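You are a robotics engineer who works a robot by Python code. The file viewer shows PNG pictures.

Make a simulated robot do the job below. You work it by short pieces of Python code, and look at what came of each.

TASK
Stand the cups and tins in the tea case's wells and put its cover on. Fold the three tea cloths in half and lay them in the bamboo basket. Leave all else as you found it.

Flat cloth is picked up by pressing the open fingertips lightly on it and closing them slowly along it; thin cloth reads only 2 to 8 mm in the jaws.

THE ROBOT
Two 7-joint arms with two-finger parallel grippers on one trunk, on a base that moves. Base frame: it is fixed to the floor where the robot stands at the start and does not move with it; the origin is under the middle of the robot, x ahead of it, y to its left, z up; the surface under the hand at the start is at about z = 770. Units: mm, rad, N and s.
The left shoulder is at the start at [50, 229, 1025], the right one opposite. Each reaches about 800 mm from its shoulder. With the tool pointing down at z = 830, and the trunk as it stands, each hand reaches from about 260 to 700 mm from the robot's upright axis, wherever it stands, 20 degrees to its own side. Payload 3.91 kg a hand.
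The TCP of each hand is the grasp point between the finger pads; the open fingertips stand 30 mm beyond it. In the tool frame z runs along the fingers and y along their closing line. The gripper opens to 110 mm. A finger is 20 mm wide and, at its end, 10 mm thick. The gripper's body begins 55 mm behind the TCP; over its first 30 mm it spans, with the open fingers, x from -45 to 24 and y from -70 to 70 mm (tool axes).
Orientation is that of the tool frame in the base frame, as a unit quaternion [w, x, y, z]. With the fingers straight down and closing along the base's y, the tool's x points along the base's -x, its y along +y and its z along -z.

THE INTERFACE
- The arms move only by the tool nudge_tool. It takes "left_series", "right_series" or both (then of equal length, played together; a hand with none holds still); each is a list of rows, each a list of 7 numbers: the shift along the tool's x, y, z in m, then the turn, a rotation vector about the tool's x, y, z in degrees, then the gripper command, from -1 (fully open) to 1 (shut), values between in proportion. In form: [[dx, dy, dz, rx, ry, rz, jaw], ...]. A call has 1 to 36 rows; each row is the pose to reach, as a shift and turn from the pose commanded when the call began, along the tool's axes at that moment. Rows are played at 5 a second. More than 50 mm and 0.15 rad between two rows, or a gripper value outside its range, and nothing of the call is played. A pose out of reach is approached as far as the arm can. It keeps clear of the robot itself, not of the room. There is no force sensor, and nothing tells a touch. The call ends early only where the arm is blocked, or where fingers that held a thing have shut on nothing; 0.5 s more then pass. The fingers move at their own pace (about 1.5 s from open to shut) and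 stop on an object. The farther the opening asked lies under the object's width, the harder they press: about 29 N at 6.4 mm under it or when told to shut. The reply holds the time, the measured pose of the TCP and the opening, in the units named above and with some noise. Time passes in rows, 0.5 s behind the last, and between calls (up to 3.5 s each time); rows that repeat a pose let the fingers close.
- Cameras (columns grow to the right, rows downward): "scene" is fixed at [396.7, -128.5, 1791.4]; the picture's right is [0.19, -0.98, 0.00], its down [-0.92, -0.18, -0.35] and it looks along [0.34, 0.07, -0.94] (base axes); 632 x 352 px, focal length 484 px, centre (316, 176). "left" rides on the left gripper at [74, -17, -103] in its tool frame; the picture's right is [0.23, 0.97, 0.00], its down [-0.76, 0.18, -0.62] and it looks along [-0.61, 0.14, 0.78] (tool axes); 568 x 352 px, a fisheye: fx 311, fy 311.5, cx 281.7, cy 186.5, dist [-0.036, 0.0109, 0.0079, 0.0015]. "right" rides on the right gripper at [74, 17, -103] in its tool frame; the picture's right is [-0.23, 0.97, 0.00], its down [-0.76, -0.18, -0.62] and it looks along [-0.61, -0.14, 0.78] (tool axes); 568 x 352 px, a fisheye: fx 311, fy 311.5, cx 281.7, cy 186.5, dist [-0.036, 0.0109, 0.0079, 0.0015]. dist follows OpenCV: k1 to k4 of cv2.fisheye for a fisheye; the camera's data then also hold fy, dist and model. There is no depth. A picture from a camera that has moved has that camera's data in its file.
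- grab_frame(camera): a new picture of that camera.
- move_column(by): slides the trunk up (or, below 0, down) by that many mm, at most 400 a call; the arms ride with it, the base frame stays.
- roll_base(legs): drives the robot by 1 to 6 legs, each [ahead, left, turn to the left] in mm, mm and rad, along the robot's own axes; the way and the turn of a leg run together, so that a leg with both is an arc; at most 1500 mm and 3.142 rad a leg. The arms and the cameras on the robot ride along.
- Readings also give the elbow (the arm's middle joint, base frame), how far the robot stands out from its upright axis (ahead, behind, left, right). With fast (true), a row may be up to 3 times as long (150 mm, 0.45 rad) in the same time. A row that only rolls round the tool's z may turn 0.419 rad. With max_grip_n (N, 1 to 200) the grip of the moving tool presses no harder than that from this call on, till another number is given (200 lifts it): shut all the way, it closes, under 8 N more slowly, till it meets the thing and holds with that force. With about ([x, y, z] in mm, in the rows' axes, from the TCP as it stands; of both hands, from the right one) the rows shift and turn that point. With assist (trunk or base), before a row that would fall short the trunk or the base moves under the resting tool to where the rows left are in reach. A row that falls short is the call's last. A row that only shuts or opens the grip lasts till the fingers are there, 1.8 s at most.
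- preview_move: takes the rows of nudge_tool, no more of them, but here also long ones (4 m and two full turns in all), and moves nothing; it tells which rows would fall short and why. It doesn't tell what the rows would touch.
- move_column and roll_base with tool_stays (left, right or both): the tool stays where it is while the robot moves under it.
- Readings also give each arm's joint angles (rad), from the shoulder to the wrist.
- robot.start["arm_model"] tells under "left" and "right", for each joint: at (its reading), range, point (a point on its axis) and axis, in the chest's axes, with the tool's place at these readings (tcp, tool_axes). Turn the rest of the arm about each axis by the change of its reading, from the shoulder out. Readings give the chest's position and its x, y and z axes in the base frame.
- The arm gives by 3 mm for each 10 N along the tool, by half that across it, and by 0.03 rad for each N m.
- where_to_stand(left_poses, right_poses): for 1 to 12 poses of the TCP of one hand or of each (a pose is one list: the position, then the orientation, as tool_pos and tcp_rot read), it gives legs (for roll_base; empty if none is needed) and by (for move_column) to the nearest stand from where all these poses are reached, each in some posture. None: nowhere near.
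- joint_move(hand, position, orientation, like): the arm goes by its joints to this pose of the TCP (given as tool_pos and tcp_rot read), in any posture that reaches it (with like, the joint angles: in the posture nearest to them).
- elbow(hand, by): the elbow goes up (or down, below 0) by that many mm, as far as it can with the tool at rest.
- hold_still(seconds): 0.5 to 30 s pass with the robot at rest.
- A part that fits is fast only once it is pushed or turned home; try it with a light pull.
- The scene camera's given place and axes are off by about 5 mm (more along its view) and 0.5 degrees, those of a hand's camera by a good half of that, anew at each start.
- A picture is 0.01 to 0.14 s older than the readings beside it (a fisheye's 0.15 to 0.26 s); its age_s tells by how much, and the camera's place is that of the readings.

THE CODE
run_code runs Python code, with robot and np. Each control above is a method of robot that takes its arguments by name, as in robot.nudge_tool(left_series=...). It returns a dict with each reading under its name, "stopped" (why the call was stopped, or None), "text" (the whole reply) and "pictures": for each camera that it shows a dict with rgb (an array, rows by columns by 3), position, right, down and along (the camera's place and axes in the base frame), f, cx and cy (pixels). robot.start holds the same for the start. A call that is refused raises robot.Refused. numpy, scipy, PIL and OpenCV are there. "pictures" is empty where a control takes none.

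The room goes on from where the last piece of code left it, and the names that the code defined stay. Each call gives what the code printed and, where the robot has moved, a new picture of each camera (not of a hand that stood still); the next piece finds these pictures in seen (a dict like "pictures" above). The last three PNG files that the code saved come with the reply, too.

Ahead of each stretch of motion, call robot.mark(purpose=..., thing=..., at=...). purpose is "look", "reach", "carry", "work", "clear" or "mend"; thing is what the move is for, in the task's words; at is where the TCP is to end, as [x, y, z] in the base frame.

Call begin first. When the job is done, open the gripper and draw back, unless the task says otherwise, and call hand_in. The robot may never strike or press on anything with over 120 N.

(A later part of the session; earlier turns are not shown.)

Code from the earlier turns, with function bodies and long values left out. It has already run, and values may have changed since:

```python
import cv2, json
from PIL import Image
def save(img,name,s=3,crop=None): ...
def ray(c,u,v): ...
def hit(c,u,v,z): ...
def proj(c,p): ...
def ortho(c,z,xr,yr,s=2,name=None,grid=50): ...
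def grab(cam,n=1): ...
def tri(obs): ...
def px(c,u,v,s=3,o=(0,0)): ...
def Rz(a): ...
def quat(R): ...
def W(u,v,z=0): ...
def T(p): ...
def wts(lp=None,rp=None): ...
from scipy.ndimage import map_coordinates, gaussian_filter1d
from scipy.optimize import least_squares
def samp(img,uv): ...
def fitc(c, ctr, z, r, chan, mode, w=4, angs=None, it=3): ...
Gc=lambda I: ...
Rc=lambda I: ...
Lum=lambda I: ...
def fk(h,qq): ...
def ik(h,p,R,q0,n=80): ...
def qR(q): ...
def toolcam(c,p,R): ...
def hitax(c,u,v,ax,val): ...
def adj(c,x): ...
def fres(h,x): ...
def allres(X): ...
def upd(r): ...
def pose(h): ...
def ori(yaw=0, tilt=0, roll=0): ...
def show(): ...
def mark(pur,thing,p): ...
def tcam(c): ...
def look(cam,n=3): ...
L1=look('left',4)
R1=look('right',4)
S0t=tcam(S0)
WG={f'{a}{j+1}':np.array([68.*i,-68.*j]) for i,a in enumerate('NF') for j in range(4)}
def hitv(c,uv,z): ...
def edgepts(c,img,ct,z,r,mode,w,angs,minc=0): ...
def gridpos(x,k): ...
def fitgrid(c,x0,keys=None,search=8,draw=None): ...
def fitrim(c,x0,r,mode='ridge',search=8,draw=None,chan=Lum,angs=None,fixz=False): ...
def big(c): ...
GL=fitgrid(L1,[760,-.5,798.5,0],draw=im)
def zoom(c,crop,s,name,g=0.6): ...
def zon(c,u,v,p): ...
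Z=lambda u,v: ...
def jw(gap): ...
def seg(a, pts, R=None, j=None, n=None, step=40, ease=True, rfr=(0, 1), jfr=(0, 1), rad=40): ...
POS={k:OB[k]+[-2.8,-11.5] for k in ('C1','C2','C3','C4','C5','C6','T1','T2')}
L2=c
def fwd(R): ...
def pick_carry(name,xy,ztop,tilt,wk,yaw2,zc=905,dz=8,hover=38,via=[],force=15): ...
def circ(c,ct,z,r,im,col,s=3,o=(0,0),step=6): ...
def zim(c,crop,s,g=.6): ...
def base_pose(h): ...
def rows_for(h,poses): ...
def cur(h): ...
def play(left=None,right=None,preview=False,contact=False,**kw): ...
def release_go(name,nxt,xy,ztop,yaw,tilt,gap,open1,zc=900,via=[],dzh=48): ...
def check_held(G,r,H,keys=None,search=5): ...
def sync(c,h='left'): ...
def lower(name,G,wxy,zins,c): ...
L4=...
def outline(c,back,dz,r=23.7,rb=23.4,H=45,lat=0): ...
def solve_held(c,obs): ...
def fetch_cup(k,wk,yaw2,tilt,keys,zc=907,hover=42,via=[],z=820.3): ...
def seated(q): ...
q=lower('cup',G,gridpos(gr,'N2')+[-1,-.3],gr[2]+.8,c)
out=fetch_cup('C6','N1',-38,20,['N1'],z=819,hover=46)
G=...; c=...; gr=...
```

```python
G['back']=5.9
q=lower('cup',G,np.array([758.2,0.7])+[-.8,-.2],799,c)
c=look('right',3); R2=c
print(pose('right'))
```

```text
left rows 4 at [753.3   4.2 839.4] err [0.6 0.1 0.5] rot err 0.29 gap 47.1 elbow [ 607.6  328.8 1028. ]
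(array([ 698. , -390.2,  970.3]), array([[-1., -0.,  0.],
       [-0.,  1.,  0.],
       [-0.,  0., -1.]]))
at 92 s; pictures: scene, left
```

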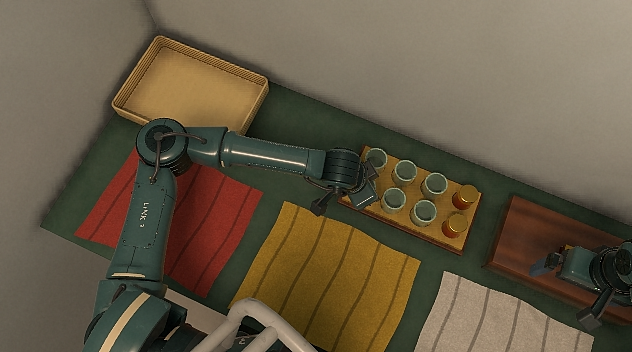

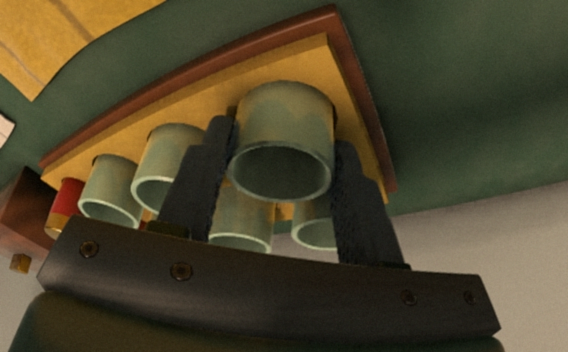

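```python
print(seated(q))
a=cur('left'); s=[(a[0],a[1],jw(57))]; up=a[0]+[0,0,44]; s+=seg(s[-1],[up],n=2,ease=False)
sl=seg(s[-1],[up+[-20,15,12],(645,85,885)],ori(-48,25),jw(90))
sr=seg(cur('right'),[(794,-428,950),(794,-428,922)],ori(90,0),jw(46))
print(len(sl),len(sr),play(s+sl,sr,preview=True))
mark('clear','cup',up); play(s,contact=True)
mark('reach','cover',(794,-428,922)); play(sl,sr)
L5=look('left',4); R3=look('right',4); S1=look('scene',4); save(L5['rgb'],'a.png'); save(R3['rgb'],'b.png'); save(S1['rgb'],'c.png',5,(320,120,632,330)); show()
```

```text
True
5 15 every row is in reach
left rows 3 at [752.3   4.8 883.5] err [-0.4  0.7  0.6] rot err 0.31 gap 57.4 elbow [ 606.   330.5 1049. ]
left rows 15 at [644.8  85.3 884.4] err [-0.2  0.3 -0.6] rot err 0.20 gap 90.1 elbow [ 539.4  441.2 1043.7]
right rows 15 at [ 794.3 -427.6  921.9] err [ 0.3  0.4 -0.1] rot err 0.44 gap 46.4 elbow [ 497.1 -452.4 1139. ]
left [644.8  85.3 884.4] yaw -47.9 z [0.286, -0.315, -0.905] gap 90.1 elbow [ 539.4  441.2 1043.7] q [1.65, 0.82, -1.53, 2.28, -1.73, 1.26, -2.47]
right [ 794.3 -427.6  921.9] yaw 90.3 z [-0.006, -0.001, -1.0] gap 46.4 elbow [ 497.1 -452.4 1139. ] q [-0.95, 2.3, 0.76, 1.18, 2.06, -1.45, -1.43]
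base [260.   -1.5] -0.2 chest z 1024.6 t 96.5
at 97 s; pictures: scene, right, left, a.png, b.png, c.png
```

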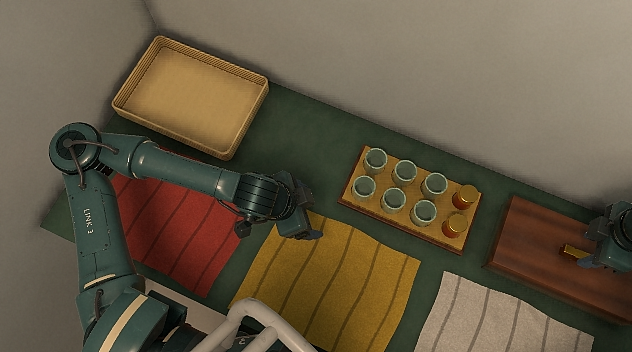

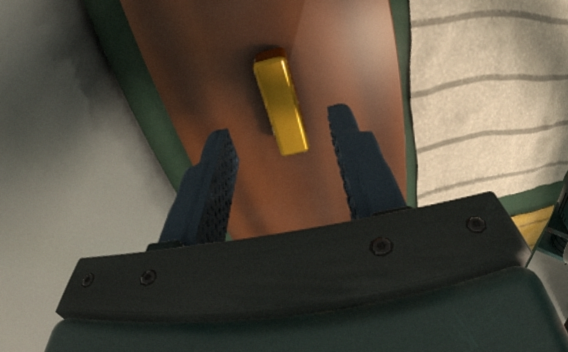

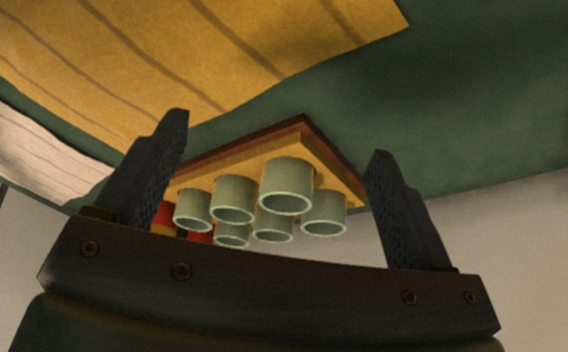

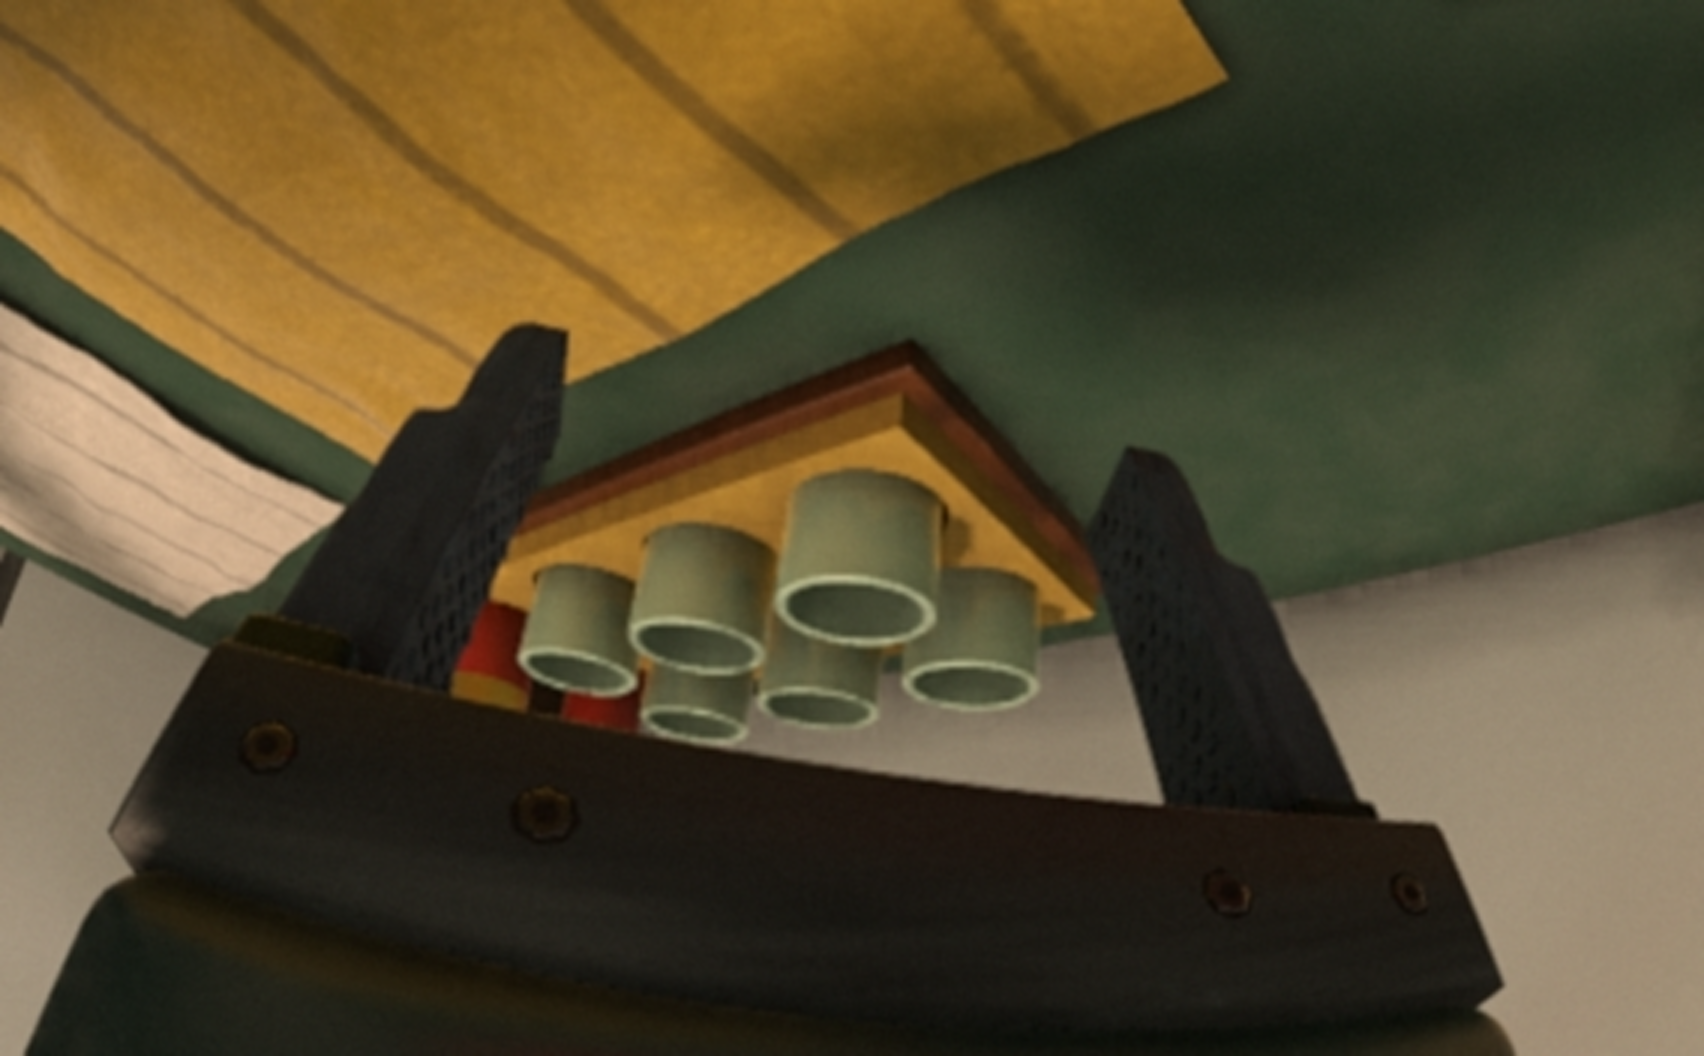

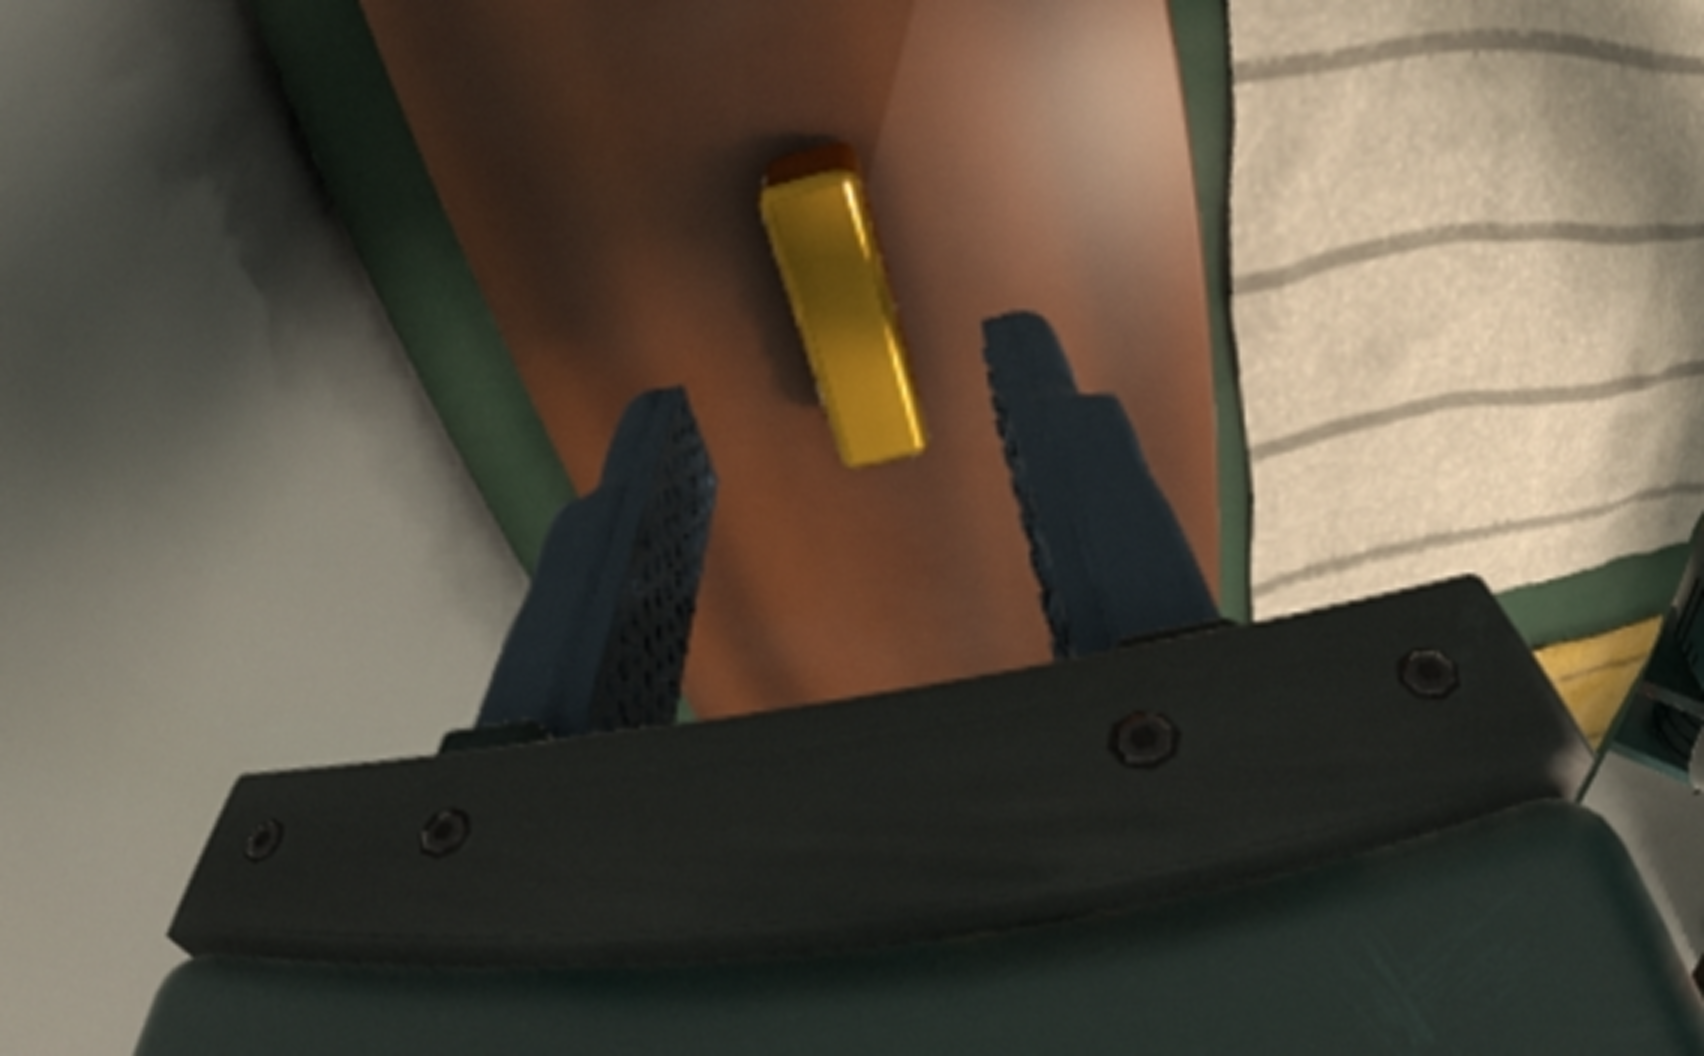

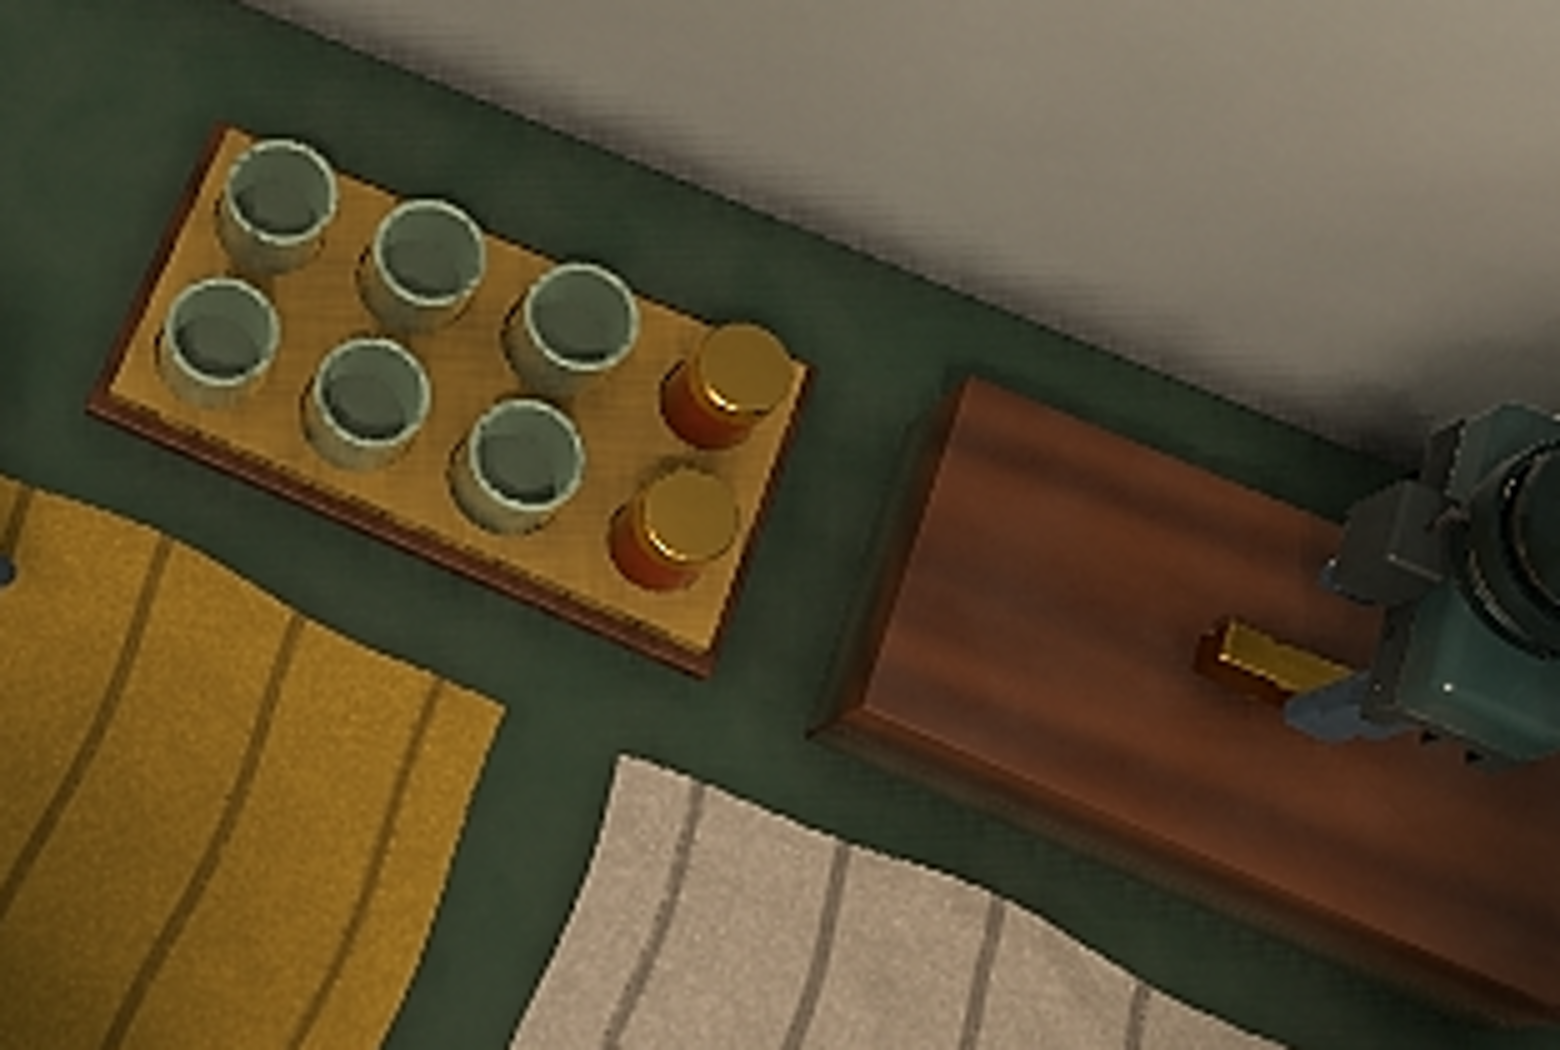

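```python
gs=fitgrid(S0t,[762.5,11,793,0]); print('scene grid',gs)
for k in WG:
    w=gridpos(gs[0],k)
    x=fitrim(S1,[*w,gs[0][2]+(48.5 if k[1]=='4' else 34.5)],19.7 if k[1]=='4' else 22.5,'down' if k[1]=='4' else 'ridge',search=3,fixz=True); print(k,x[0][:2]-w,round(x[2],2))
def edges_fit(views,model,x0,free,ws=(5,3,2),prior=None,names=None,minc=4):
    # views: list of (cam, selector(list of (edge name,t0,t1))); model(x,i)->dict name:(A,B)
    x=np.array(x0,float)
    for w in ws:
        obs=[]
        for i,(c,sel) in enumerate(views):
            I=c['rgb'].astype(float); M=model(x,i)
            for nm,t0,t1 in sel:
                A,B=M[nm]; L=np.linalg.norm(proj(c,A+(B-A)*t0)-proj(c,A+(B-A)*t1))
                for t in np.linspace(t0,t1,int(np.clip(L/3,4,40))):
                    u=proj(c,A+(B-A)*t); d=proj(c,A+(B-A)*(t+.002))-u; n=np.array([-d[1],d[0]])/np.linalg.norm(d)
                    if not(3<u[0]<I.shape[1]-4 and 3<u[1]<I.shape[0]-4): continue
                    ss=np.arange(-w-1,w+1.01,.1); uv=u+ss[:,None]*n
                    g=np.linalg.norm([gaussian_filter1d(map_coordinates(np.sqrt(I[...,k]+5)*20,uv.T[::-1],order=1,mode='nearest'),6,order=1,mode='nearest') for k in range(3)],axis=0)*10
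                    j=10+g[10:-10].argmax()
                    if g[j]>minc and 10<j<len(ss)-11: obs.append((i,nm,ray(c,*uv[j]),uv[j]))
        def res(y):
            xx=x.copy(); xx[free]=y; Ms=[model(xx,i) for i in range(len(views))]; r=[]
            for i,nm,d,_ in obs:
                A,B=Ms[i][nm]; o=views[i][0]['position']; n=np.cross(A-o,B-o); r.append(n@d/np.linalg.norm(n)*views[i][0]['f'])
            return np.r_[r,prior(xx) if prior else []]
        s=least_squares(res,x[free],loss='cauchy',f_scale=.4); x[free]=s.x
    if names:
        for i,(c,sel) in enumerate(views):
            if i>=len(names) or not names[i]: continue
            im=np.clip(255*(big(c)/255.)**.7,0,255).astype(np.uint8); M=model(x,i)
            for nm,t0,t1 in sel:
                A,B=M[nm]
                for t in np.linspace(0,1,40): cv2.circle(im,tuple(int(round(v)) for v in (proj(c,A+(B-A)*t)+.5)*3-.5),1,(255,0,255),-1)
            for j,nm,d,u in obs:
                if j==i: cv2.circle(im,tuple(int(round(v)) for v in (u+.5)*3-.5),1,(0,255,255),-1)
            Image.fromarray(im).save(names[i])
    st={}
    for (i,nm,_,_),e in zip(obs,s.fun): st.setdefault((i,nm),[]).append(e)
    return x,{k:(len(v),round(float(np.median(v)),2)) for k,v in st.items()}
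def box(pre,ct,yaw,du,dv,z0,z1,Rt=None,piv=None):
    Rm=Rz(np.radians(yaw)); C={}
    for a,su in (('n',-1),('f',1)):
        for b,sv in (('l',1),('r',-1)):
            for lv,z in (('b',z0),('t',z1)):
                p=np.r_[ct[:2],0]+Rm@[su*du/2,sv*dv/2,0]+[0,0,z]
                C[a+b+lv]=p if Rt is None else piv+Rt@(p-piv)
    E={}
    for lv in 'bt':
        E[pre+'n'+lv]=(C['nl'+lv],C['nr'+lv]);E[pre+'f'+lv]=(C['fl'+lv],C['fr'+lv]);E[pre+'l'+lv]=(C['nl'+lv],C['fl'+lv]);E[pre+'r'+lv]=(C['nr'+lv],C['fr'+lv])
    for k in ('nl','nr','fl','fr'): E[pre+k]=(C[k+'b'],C[k+'t'])
    return E
# case in L1 and R1: x = insert du,dv, plate du,dv, plate top below insert top, table below insert top
def casem(g,x):
    ct=g[:2]+Rz(np.radians(g[3]))[:2,:2]@[34,-102]
    return {**box('I',ct,g[3],x[0],x[1],g[2]-x[4],g[2]),**box('P',ct,g[3],x[2],x[3],g[2]-x[5],g[2]-x[4])}
GR1=fitgrid(R1,[758.6,3.8,801.5,.8],keys=['N4','N3','N2','F3','F2'],search=2)[0]; GL2=np.array([758,.5,798.9,-.3])
gg=[GL[0],GR1,GL2]
x,st=edges_fit([(L1,[('Ilt',.05,.95),('Irt',.05,.95),('Ift',.02,.4),('Int',.05,.95),('Pnb',.05,.95),('Plt',.05,.9)]),(R1,[('Irt',.05,.4),('Irb',.05,.4),('Prb',.05,.4),('Pnb',.4,.95),('Inb',.4,.95),('Int',.4,.95)]),(L2,[('Pnb',.05,.6),('Inb',.05,.6),('Int',.05,.6),('Ilb',.5,.95),('Ilt',.5,.95),('Plb',.5,.95)])],lambda x,i:casem(gg[i],x),[136,272,151,287,11,22],[0,1,2,3,4,5],ws=(2,1.5),names=['a.png','b.png','c.png'])
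print(x,st); CASE=x
```

```text
scene grid (array([762.7,  11.2, 792.5,  -0.2]), 550, 0.19921001729658805)
N1 [-1.1 -1.5] 0.19
N2 [ 0.1 -1. ] 0.2
N3 [ 1.1 -1.3] 0.19
N4 [-0.5 -2. ] 0.45
F1 [ 0.5 -0.4] 0.2
F2 [ 0.7 -0.8] 0.19
F3 [ 0.  -1.7] 0.19
F4 [ 0.4 -1.6] 0.47
[136.4 272.3 148.2 285.5  11.1  25. ] {(0, 'Ilt'): (40, 0.12), (0, 'Irt'): (35, 0.58), (0, 'Ift'): (33, 0.04), (0, 'Int'): (40, 0.23), (0, 'Pnb'): (27, -0.46), (0, 'Plt'): (40, -0.15), (1, 'Irt'): (14, -0.07), (1, 'Irb'): (13, -0.07), (1, 'Prb'): (14, -0.41), (1, 'Pnb'): (15, 0.2), (1, 'Inb'): (33, -0.2), (1, 'Int'): (33, -0.2), (2, 'Pnb'): (40, 0.07), (2, 'Inb'): (40, 0.12), (2, 'Int'): (40, -0.07), (2, 'Ilb'): (14, 0.12), (2, 'Ilt'): (15, -0.18), (2, 'Plb'): (16, 0.26)}
at 97 s; pictures: a.png, b.png, c.png
```

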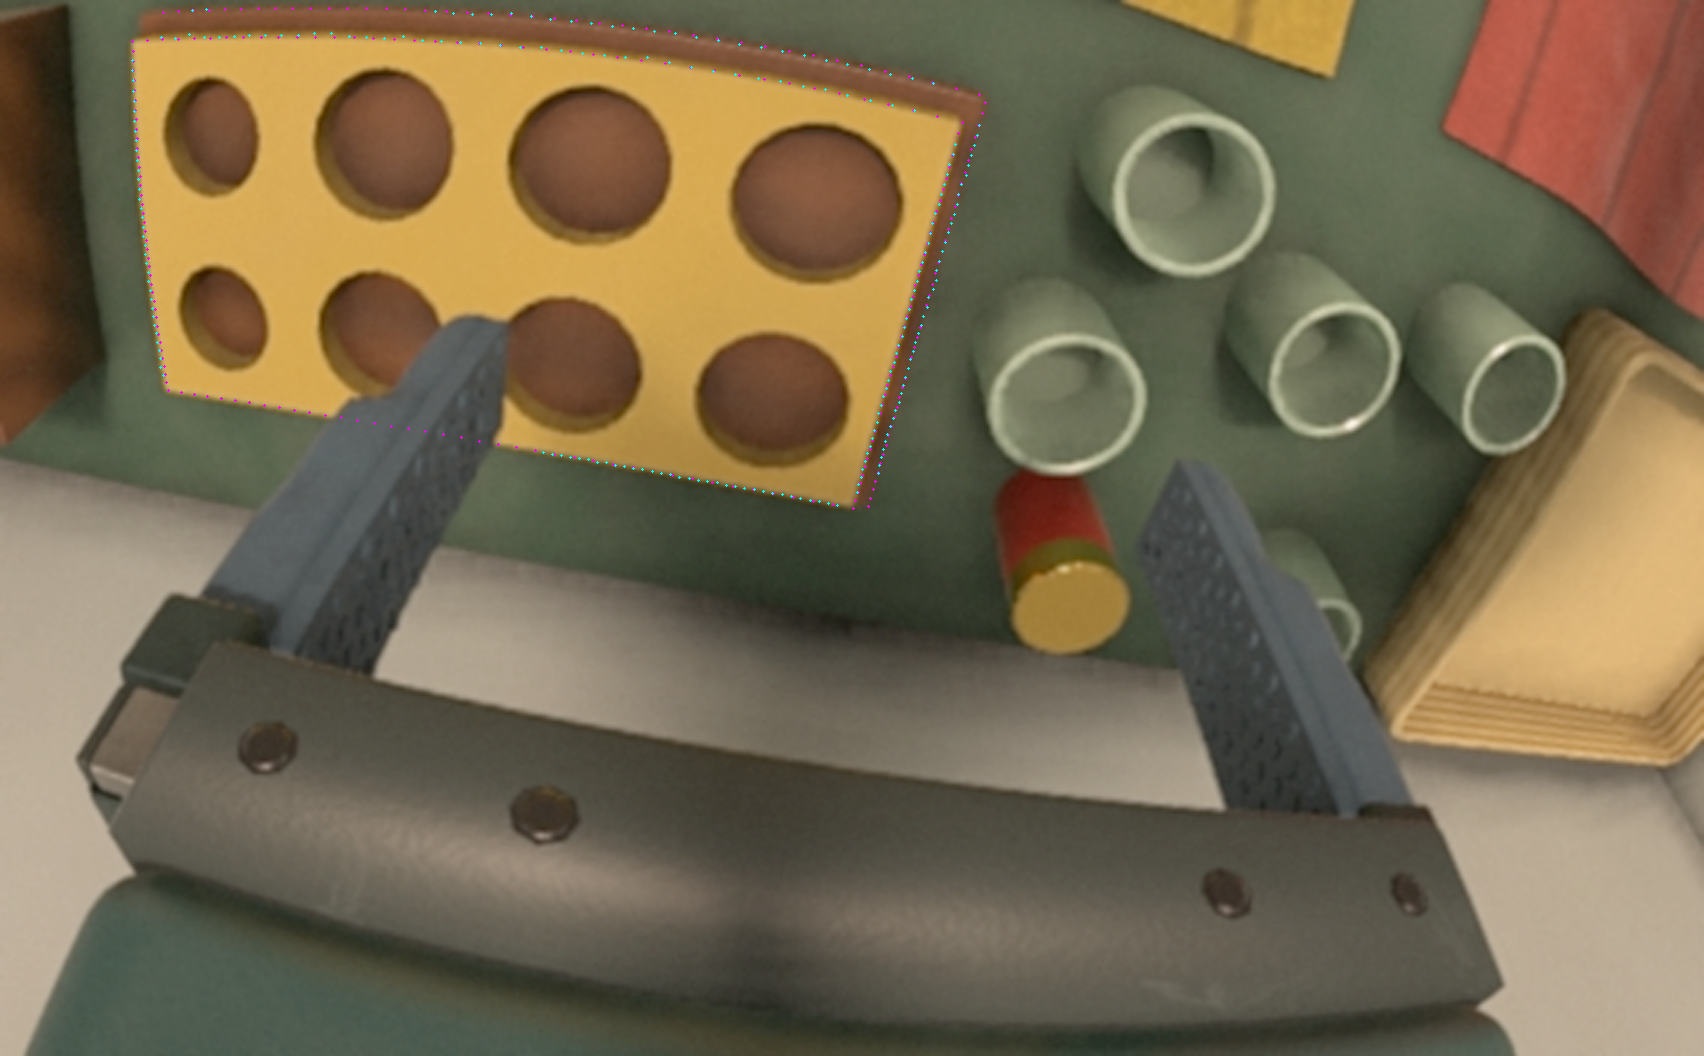

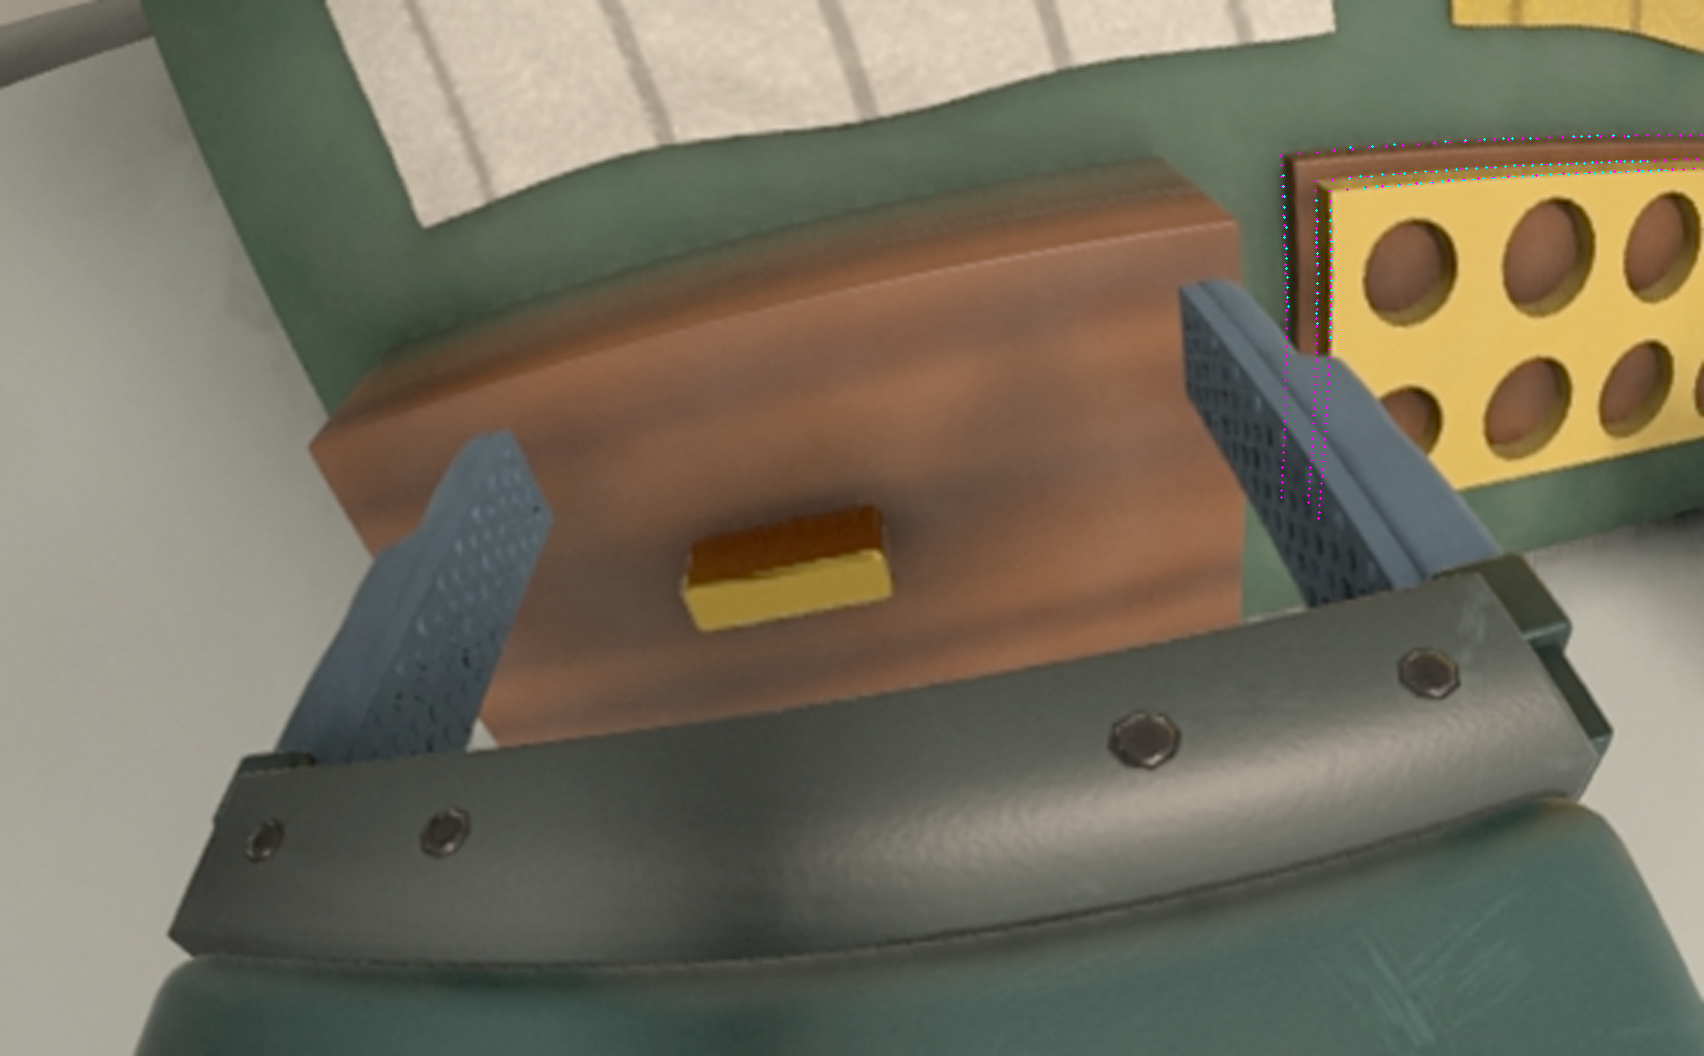

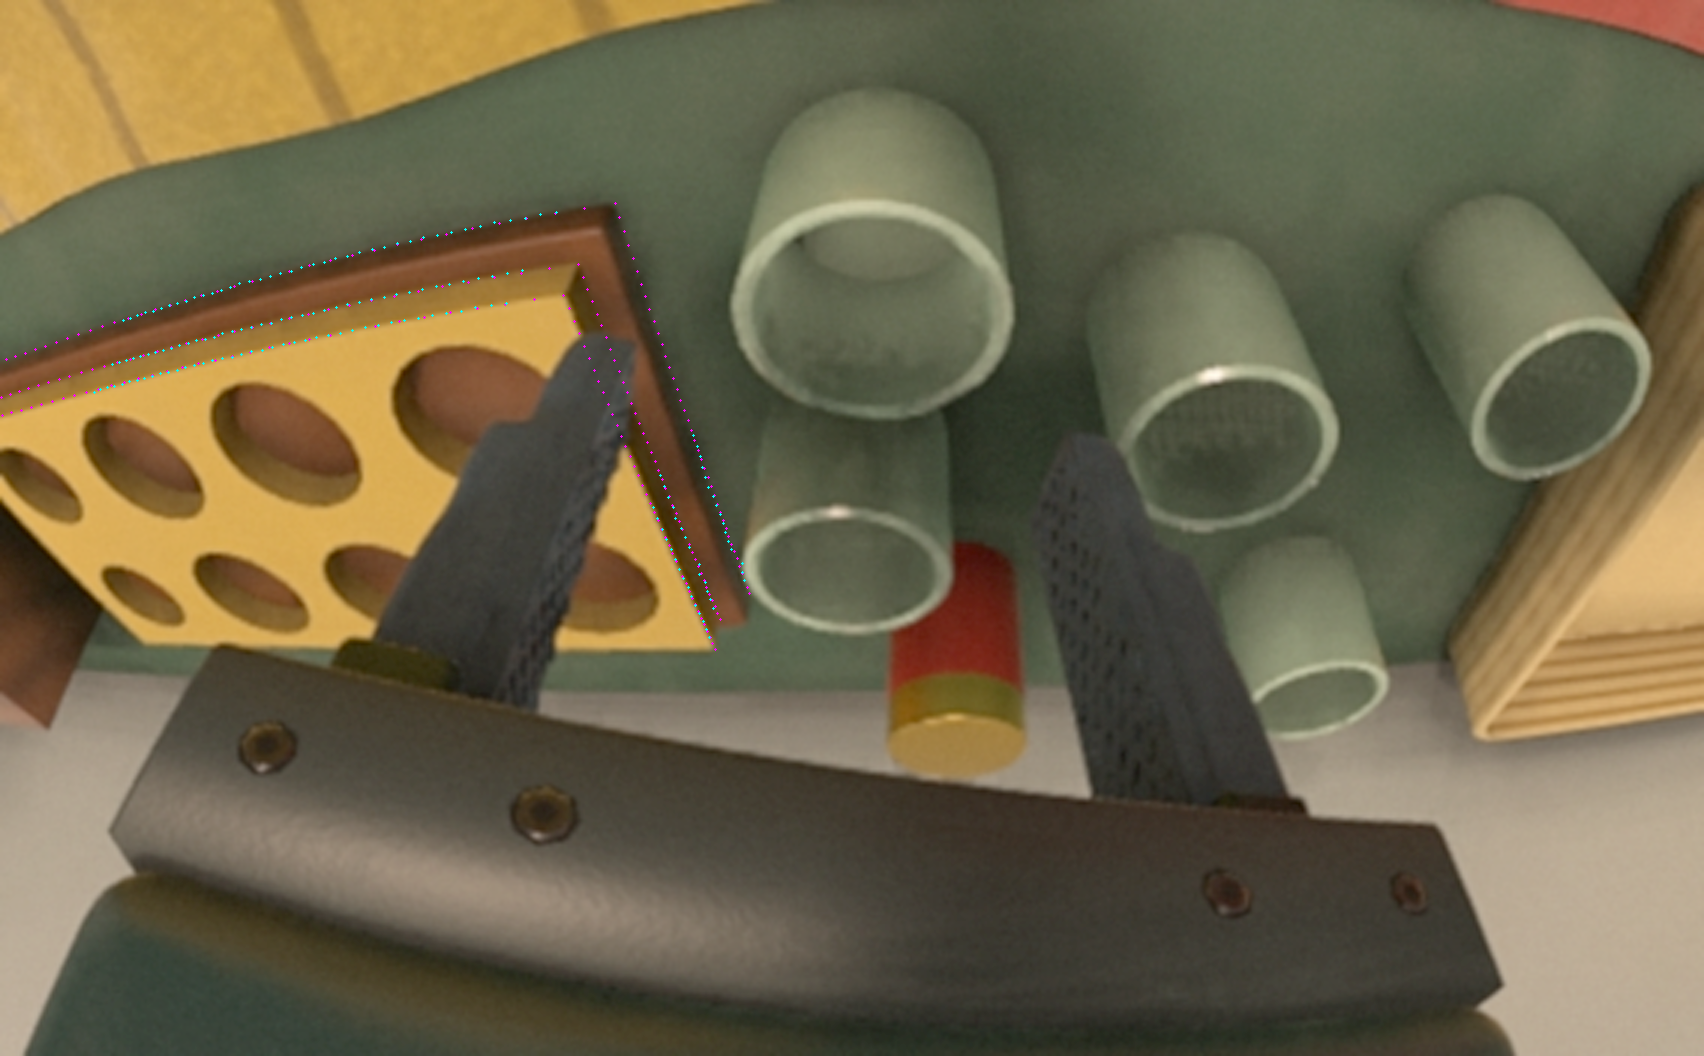

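```python
CASE=np.array([136.2,272.2,149.2,285.3,11.1,23.6])
def covm(x,i):
    # ct(2), yaw, du,dv, ztop, H, handle du,dv,h, offset of view 1 (2), 
    ct=x[:2]+(x[10:12] if i==1 else 0)
    return {**box('C',ct,x[2],x[3],x[4],x[5]-x[6],x[5]),**box('H',ct,x[2],x[7],x[8],x[5],x[5]+x[9])}
x0=[793,-429,0,149,285,847,69,16.5,60,21,0,0]
views=[(R1,[('Crt',.03,.25),('Clt',.02,.12),('Clt',.55,.9),('Cnr',.2,.9),('Cnl',.2,.9),('Cnt',.05,.95),('Hft',.1,.9),('Hlt',.2,.8),('Hrt',.2,.8),('Hnb',.1,.9)]),(R3,[('Cnt',.2,.7),('Cft',.35,.7),('Hft',.1,.9),('Hnt',.1,.9),('Hlt',.2,.8),('Hrb',.2,.8)])]
x,st=edges_fit(views,covm,x0,[0,1,2,3,4,5,7,8,9,10,11],ws=(4,2.5,1.5),names=['a.png','b.png'],prior=lambda x:[x[10]/1.,x[11]/1.])
print(np.round(x,2).tolist(),st); COV=x
for z in (838,841): print('scene',z,[hit(*px(S1,u,v,5,(320,120)),z) for u,v in ((862,706),(970,374))],[hit(*px(S0t,u,v),769) for u,v in ((1447,800),(1852,975))])
```

```text
[817.33, -434.85, 0.95, 173.93, 323.35, 816.72, 69.0, 19.16, 68.07, 27.27, -22.31, 16.62] {(0, 'Crt'): (10, -0.04), (0, 'Clt'): (17, -0.09), (0, 'Cnr'): (8, -0.1), (0, 'Cnl'): (4, 1.39), (0, 'Cnt'): (39, 0.09), (0, 'Hft'): (17, 0.02), (0, 'Hlt'): (3, 1.27), (0, 'Hrt'): (4, 0.86), (0, 'Hnb'): (17, -0.08), (1, 'Cnt'): (21, 0.14), (1, 'Cft'): (38, 0.03), (1, 'Hft'): (24, -0.04), (1, 'Hnt'): (19, 0.01), (1, 'Hlt'): (5, 0.0), (1, 'Hrb'): (5, -0.03)}
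scene 838 [array([ 716.6, -280.9,  838. ]), array([ 867.7, -280.9,  838. ])] [array([ 718.5, -282.9,  769. ]), array([ 717.7, -567.6,  769. ])]
scene 841 [array([ 715.6, -280.1,  841. ]), array([ 866.3, -280.1,  841. ])] [array([ 718.5, -282.9,  769. ]), array([ 717.7, -567.6,  769. ])]
at 97 s; pictures: a.png, b.png
```

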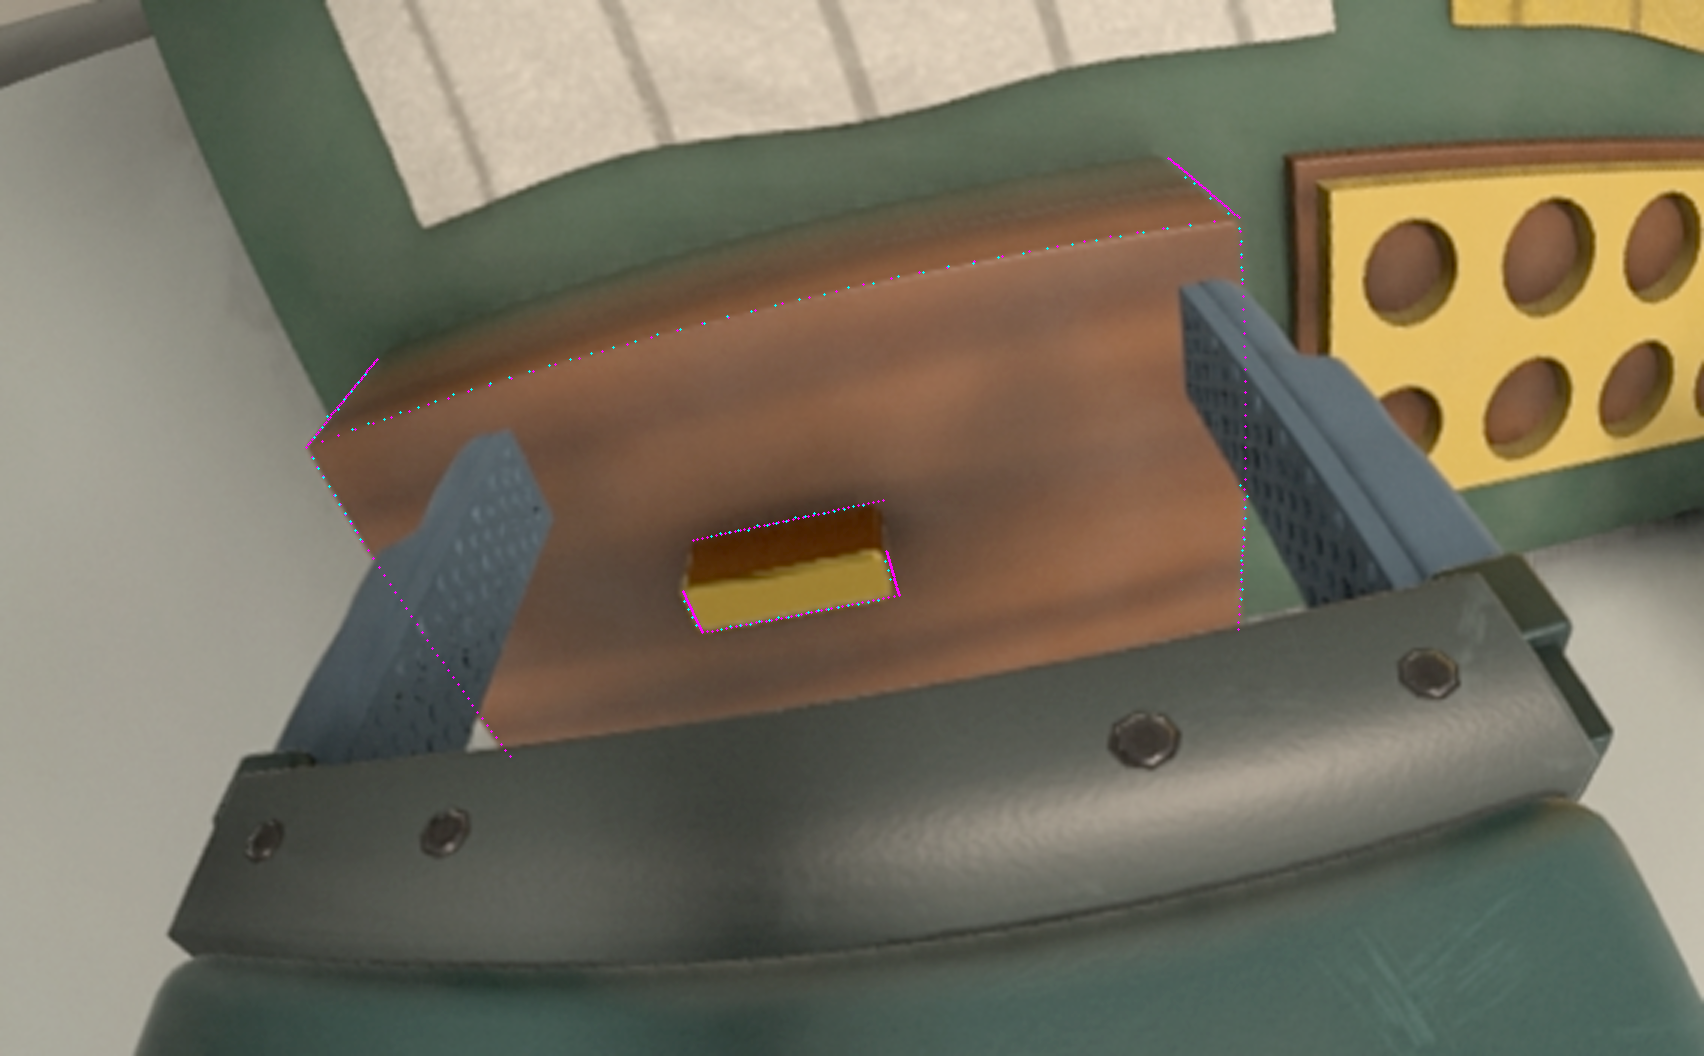

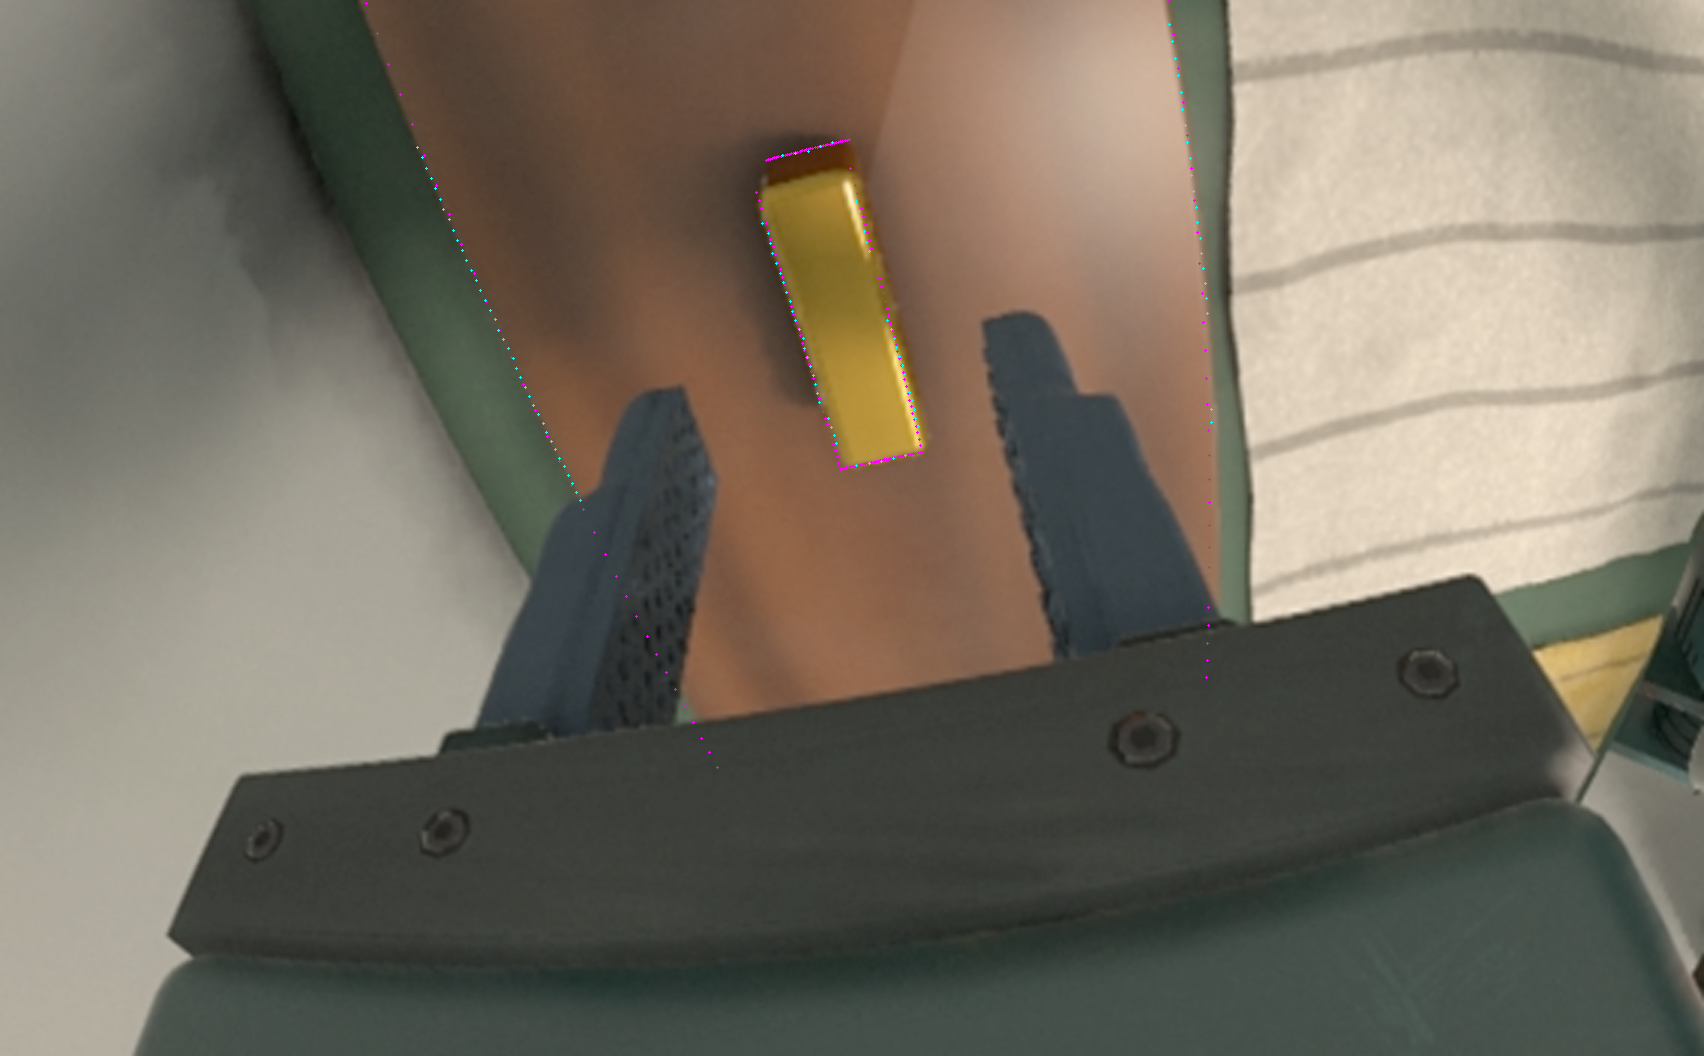

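```python
x0=np.array([793,-429,0.5,149.5,285.3,847,69,16.7,60,23.5,0,0])
xa,st=edges_fit(views[:1],covm,x0,[0,1,2,5,7,8,9],ws=(4,2.5,1.5)); print(np.round(xa,2).tolist(),st)
xb,st=edges_fit(views[1:],covm,xa,[0,1,2,5],ws=(5,2.5,1.5),names=['b.png']); print(np.round(xb,2).tolist(),st)
print('H',zon(*px(R1,1160,156),np.r_[xa[:2]+Rz(np.radians(xa[2]))[:2,:2]@[-74.7,142.6],0]), 'case centre in R1',GR1[:2]+Rz(np.radians(GR1[3]))[:2,:2]@[34,-102],GR1)
# the case as the left camera sees it now
selC=[('Pnb',.03,.45),('Plb',.05,.8),('Inb',.03,.45),('Int',.03,.45),('Ilb',.05,.9),('Ilt',.05,.9),('Inl',.2,.8)]
g5,st=edges_fit([(L5,selC)],lambda x,i:casem(x,CASE),[758.3,.6,798.5,0],[0,1,3],ws=(3,2,1.5),names=['a.png']); print(np.round(g5,2).tolist(),st)
g5b,st=edges_fit([(L5,selC)],lambda x,i:casem(x,CASE),g5,[0,1,2,3],ws=(1.5,)); print(np.round(g5b,2).tolist())
for k in ('N1','N2','N3','F1'): print(k,fitrim(L5,[*gridpos(g5,k),832.5],22.5,search=3,fixz=True)[0][:2]-gridpos(g5,k))
```

```text
[792.96, -427.73, 0.81, 149.5, 285.3, 846.64, 69.0, 12.64, 57.95, 28.74, 0.0, 0.0] {(0, 'Crt'): (10, 0.12), (0, 'Clt'): (16, 0.04), (0, 'Cnr'): (9, -0.37), (0, 'Cnl'): (6, 1.21), (0, 'Cnt'): (40, 0.08), (0, 'Hft'): (17, 0.0), (0, 'Hlt'): (4, -0.47), (0, 'Hrt'): (4, -0.12), (0, 'Hnb'): (16, -0.04)}
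[806.43, -736.46, 2.61, 149.5, 285.3, 846.31, 69.0, 12.64, 57.95, 28.74, 0.0, 0.0] {}
H 778.80097755275 case centre in R1 [794.  -97.7] [758.6   3.8 801.5   0.8]
[758.14, 0.65, 798.5, -0.05] {(0, 'Pnb'): (33, -0.1), (0, 'Plb'): (26, 0.02), (0, 'Inb'): (31, 0.2), (0, 'Int'): (31, -0.1), (0, 'Ilb'): (25, -0.19), (0, 'Ilt'): (25, 0.02), (0, 'Inl'): (4, -0.2)}
[758.2, 0.61, 798.45, -0.05]
N1 [-0.4 -1.5]
N2 [ 1.7 -2.7]
N3 [ 3.2 -4.9]
F1 [ 2.4 -1.3]
at 97 s; pictures: b.png, a.png
```

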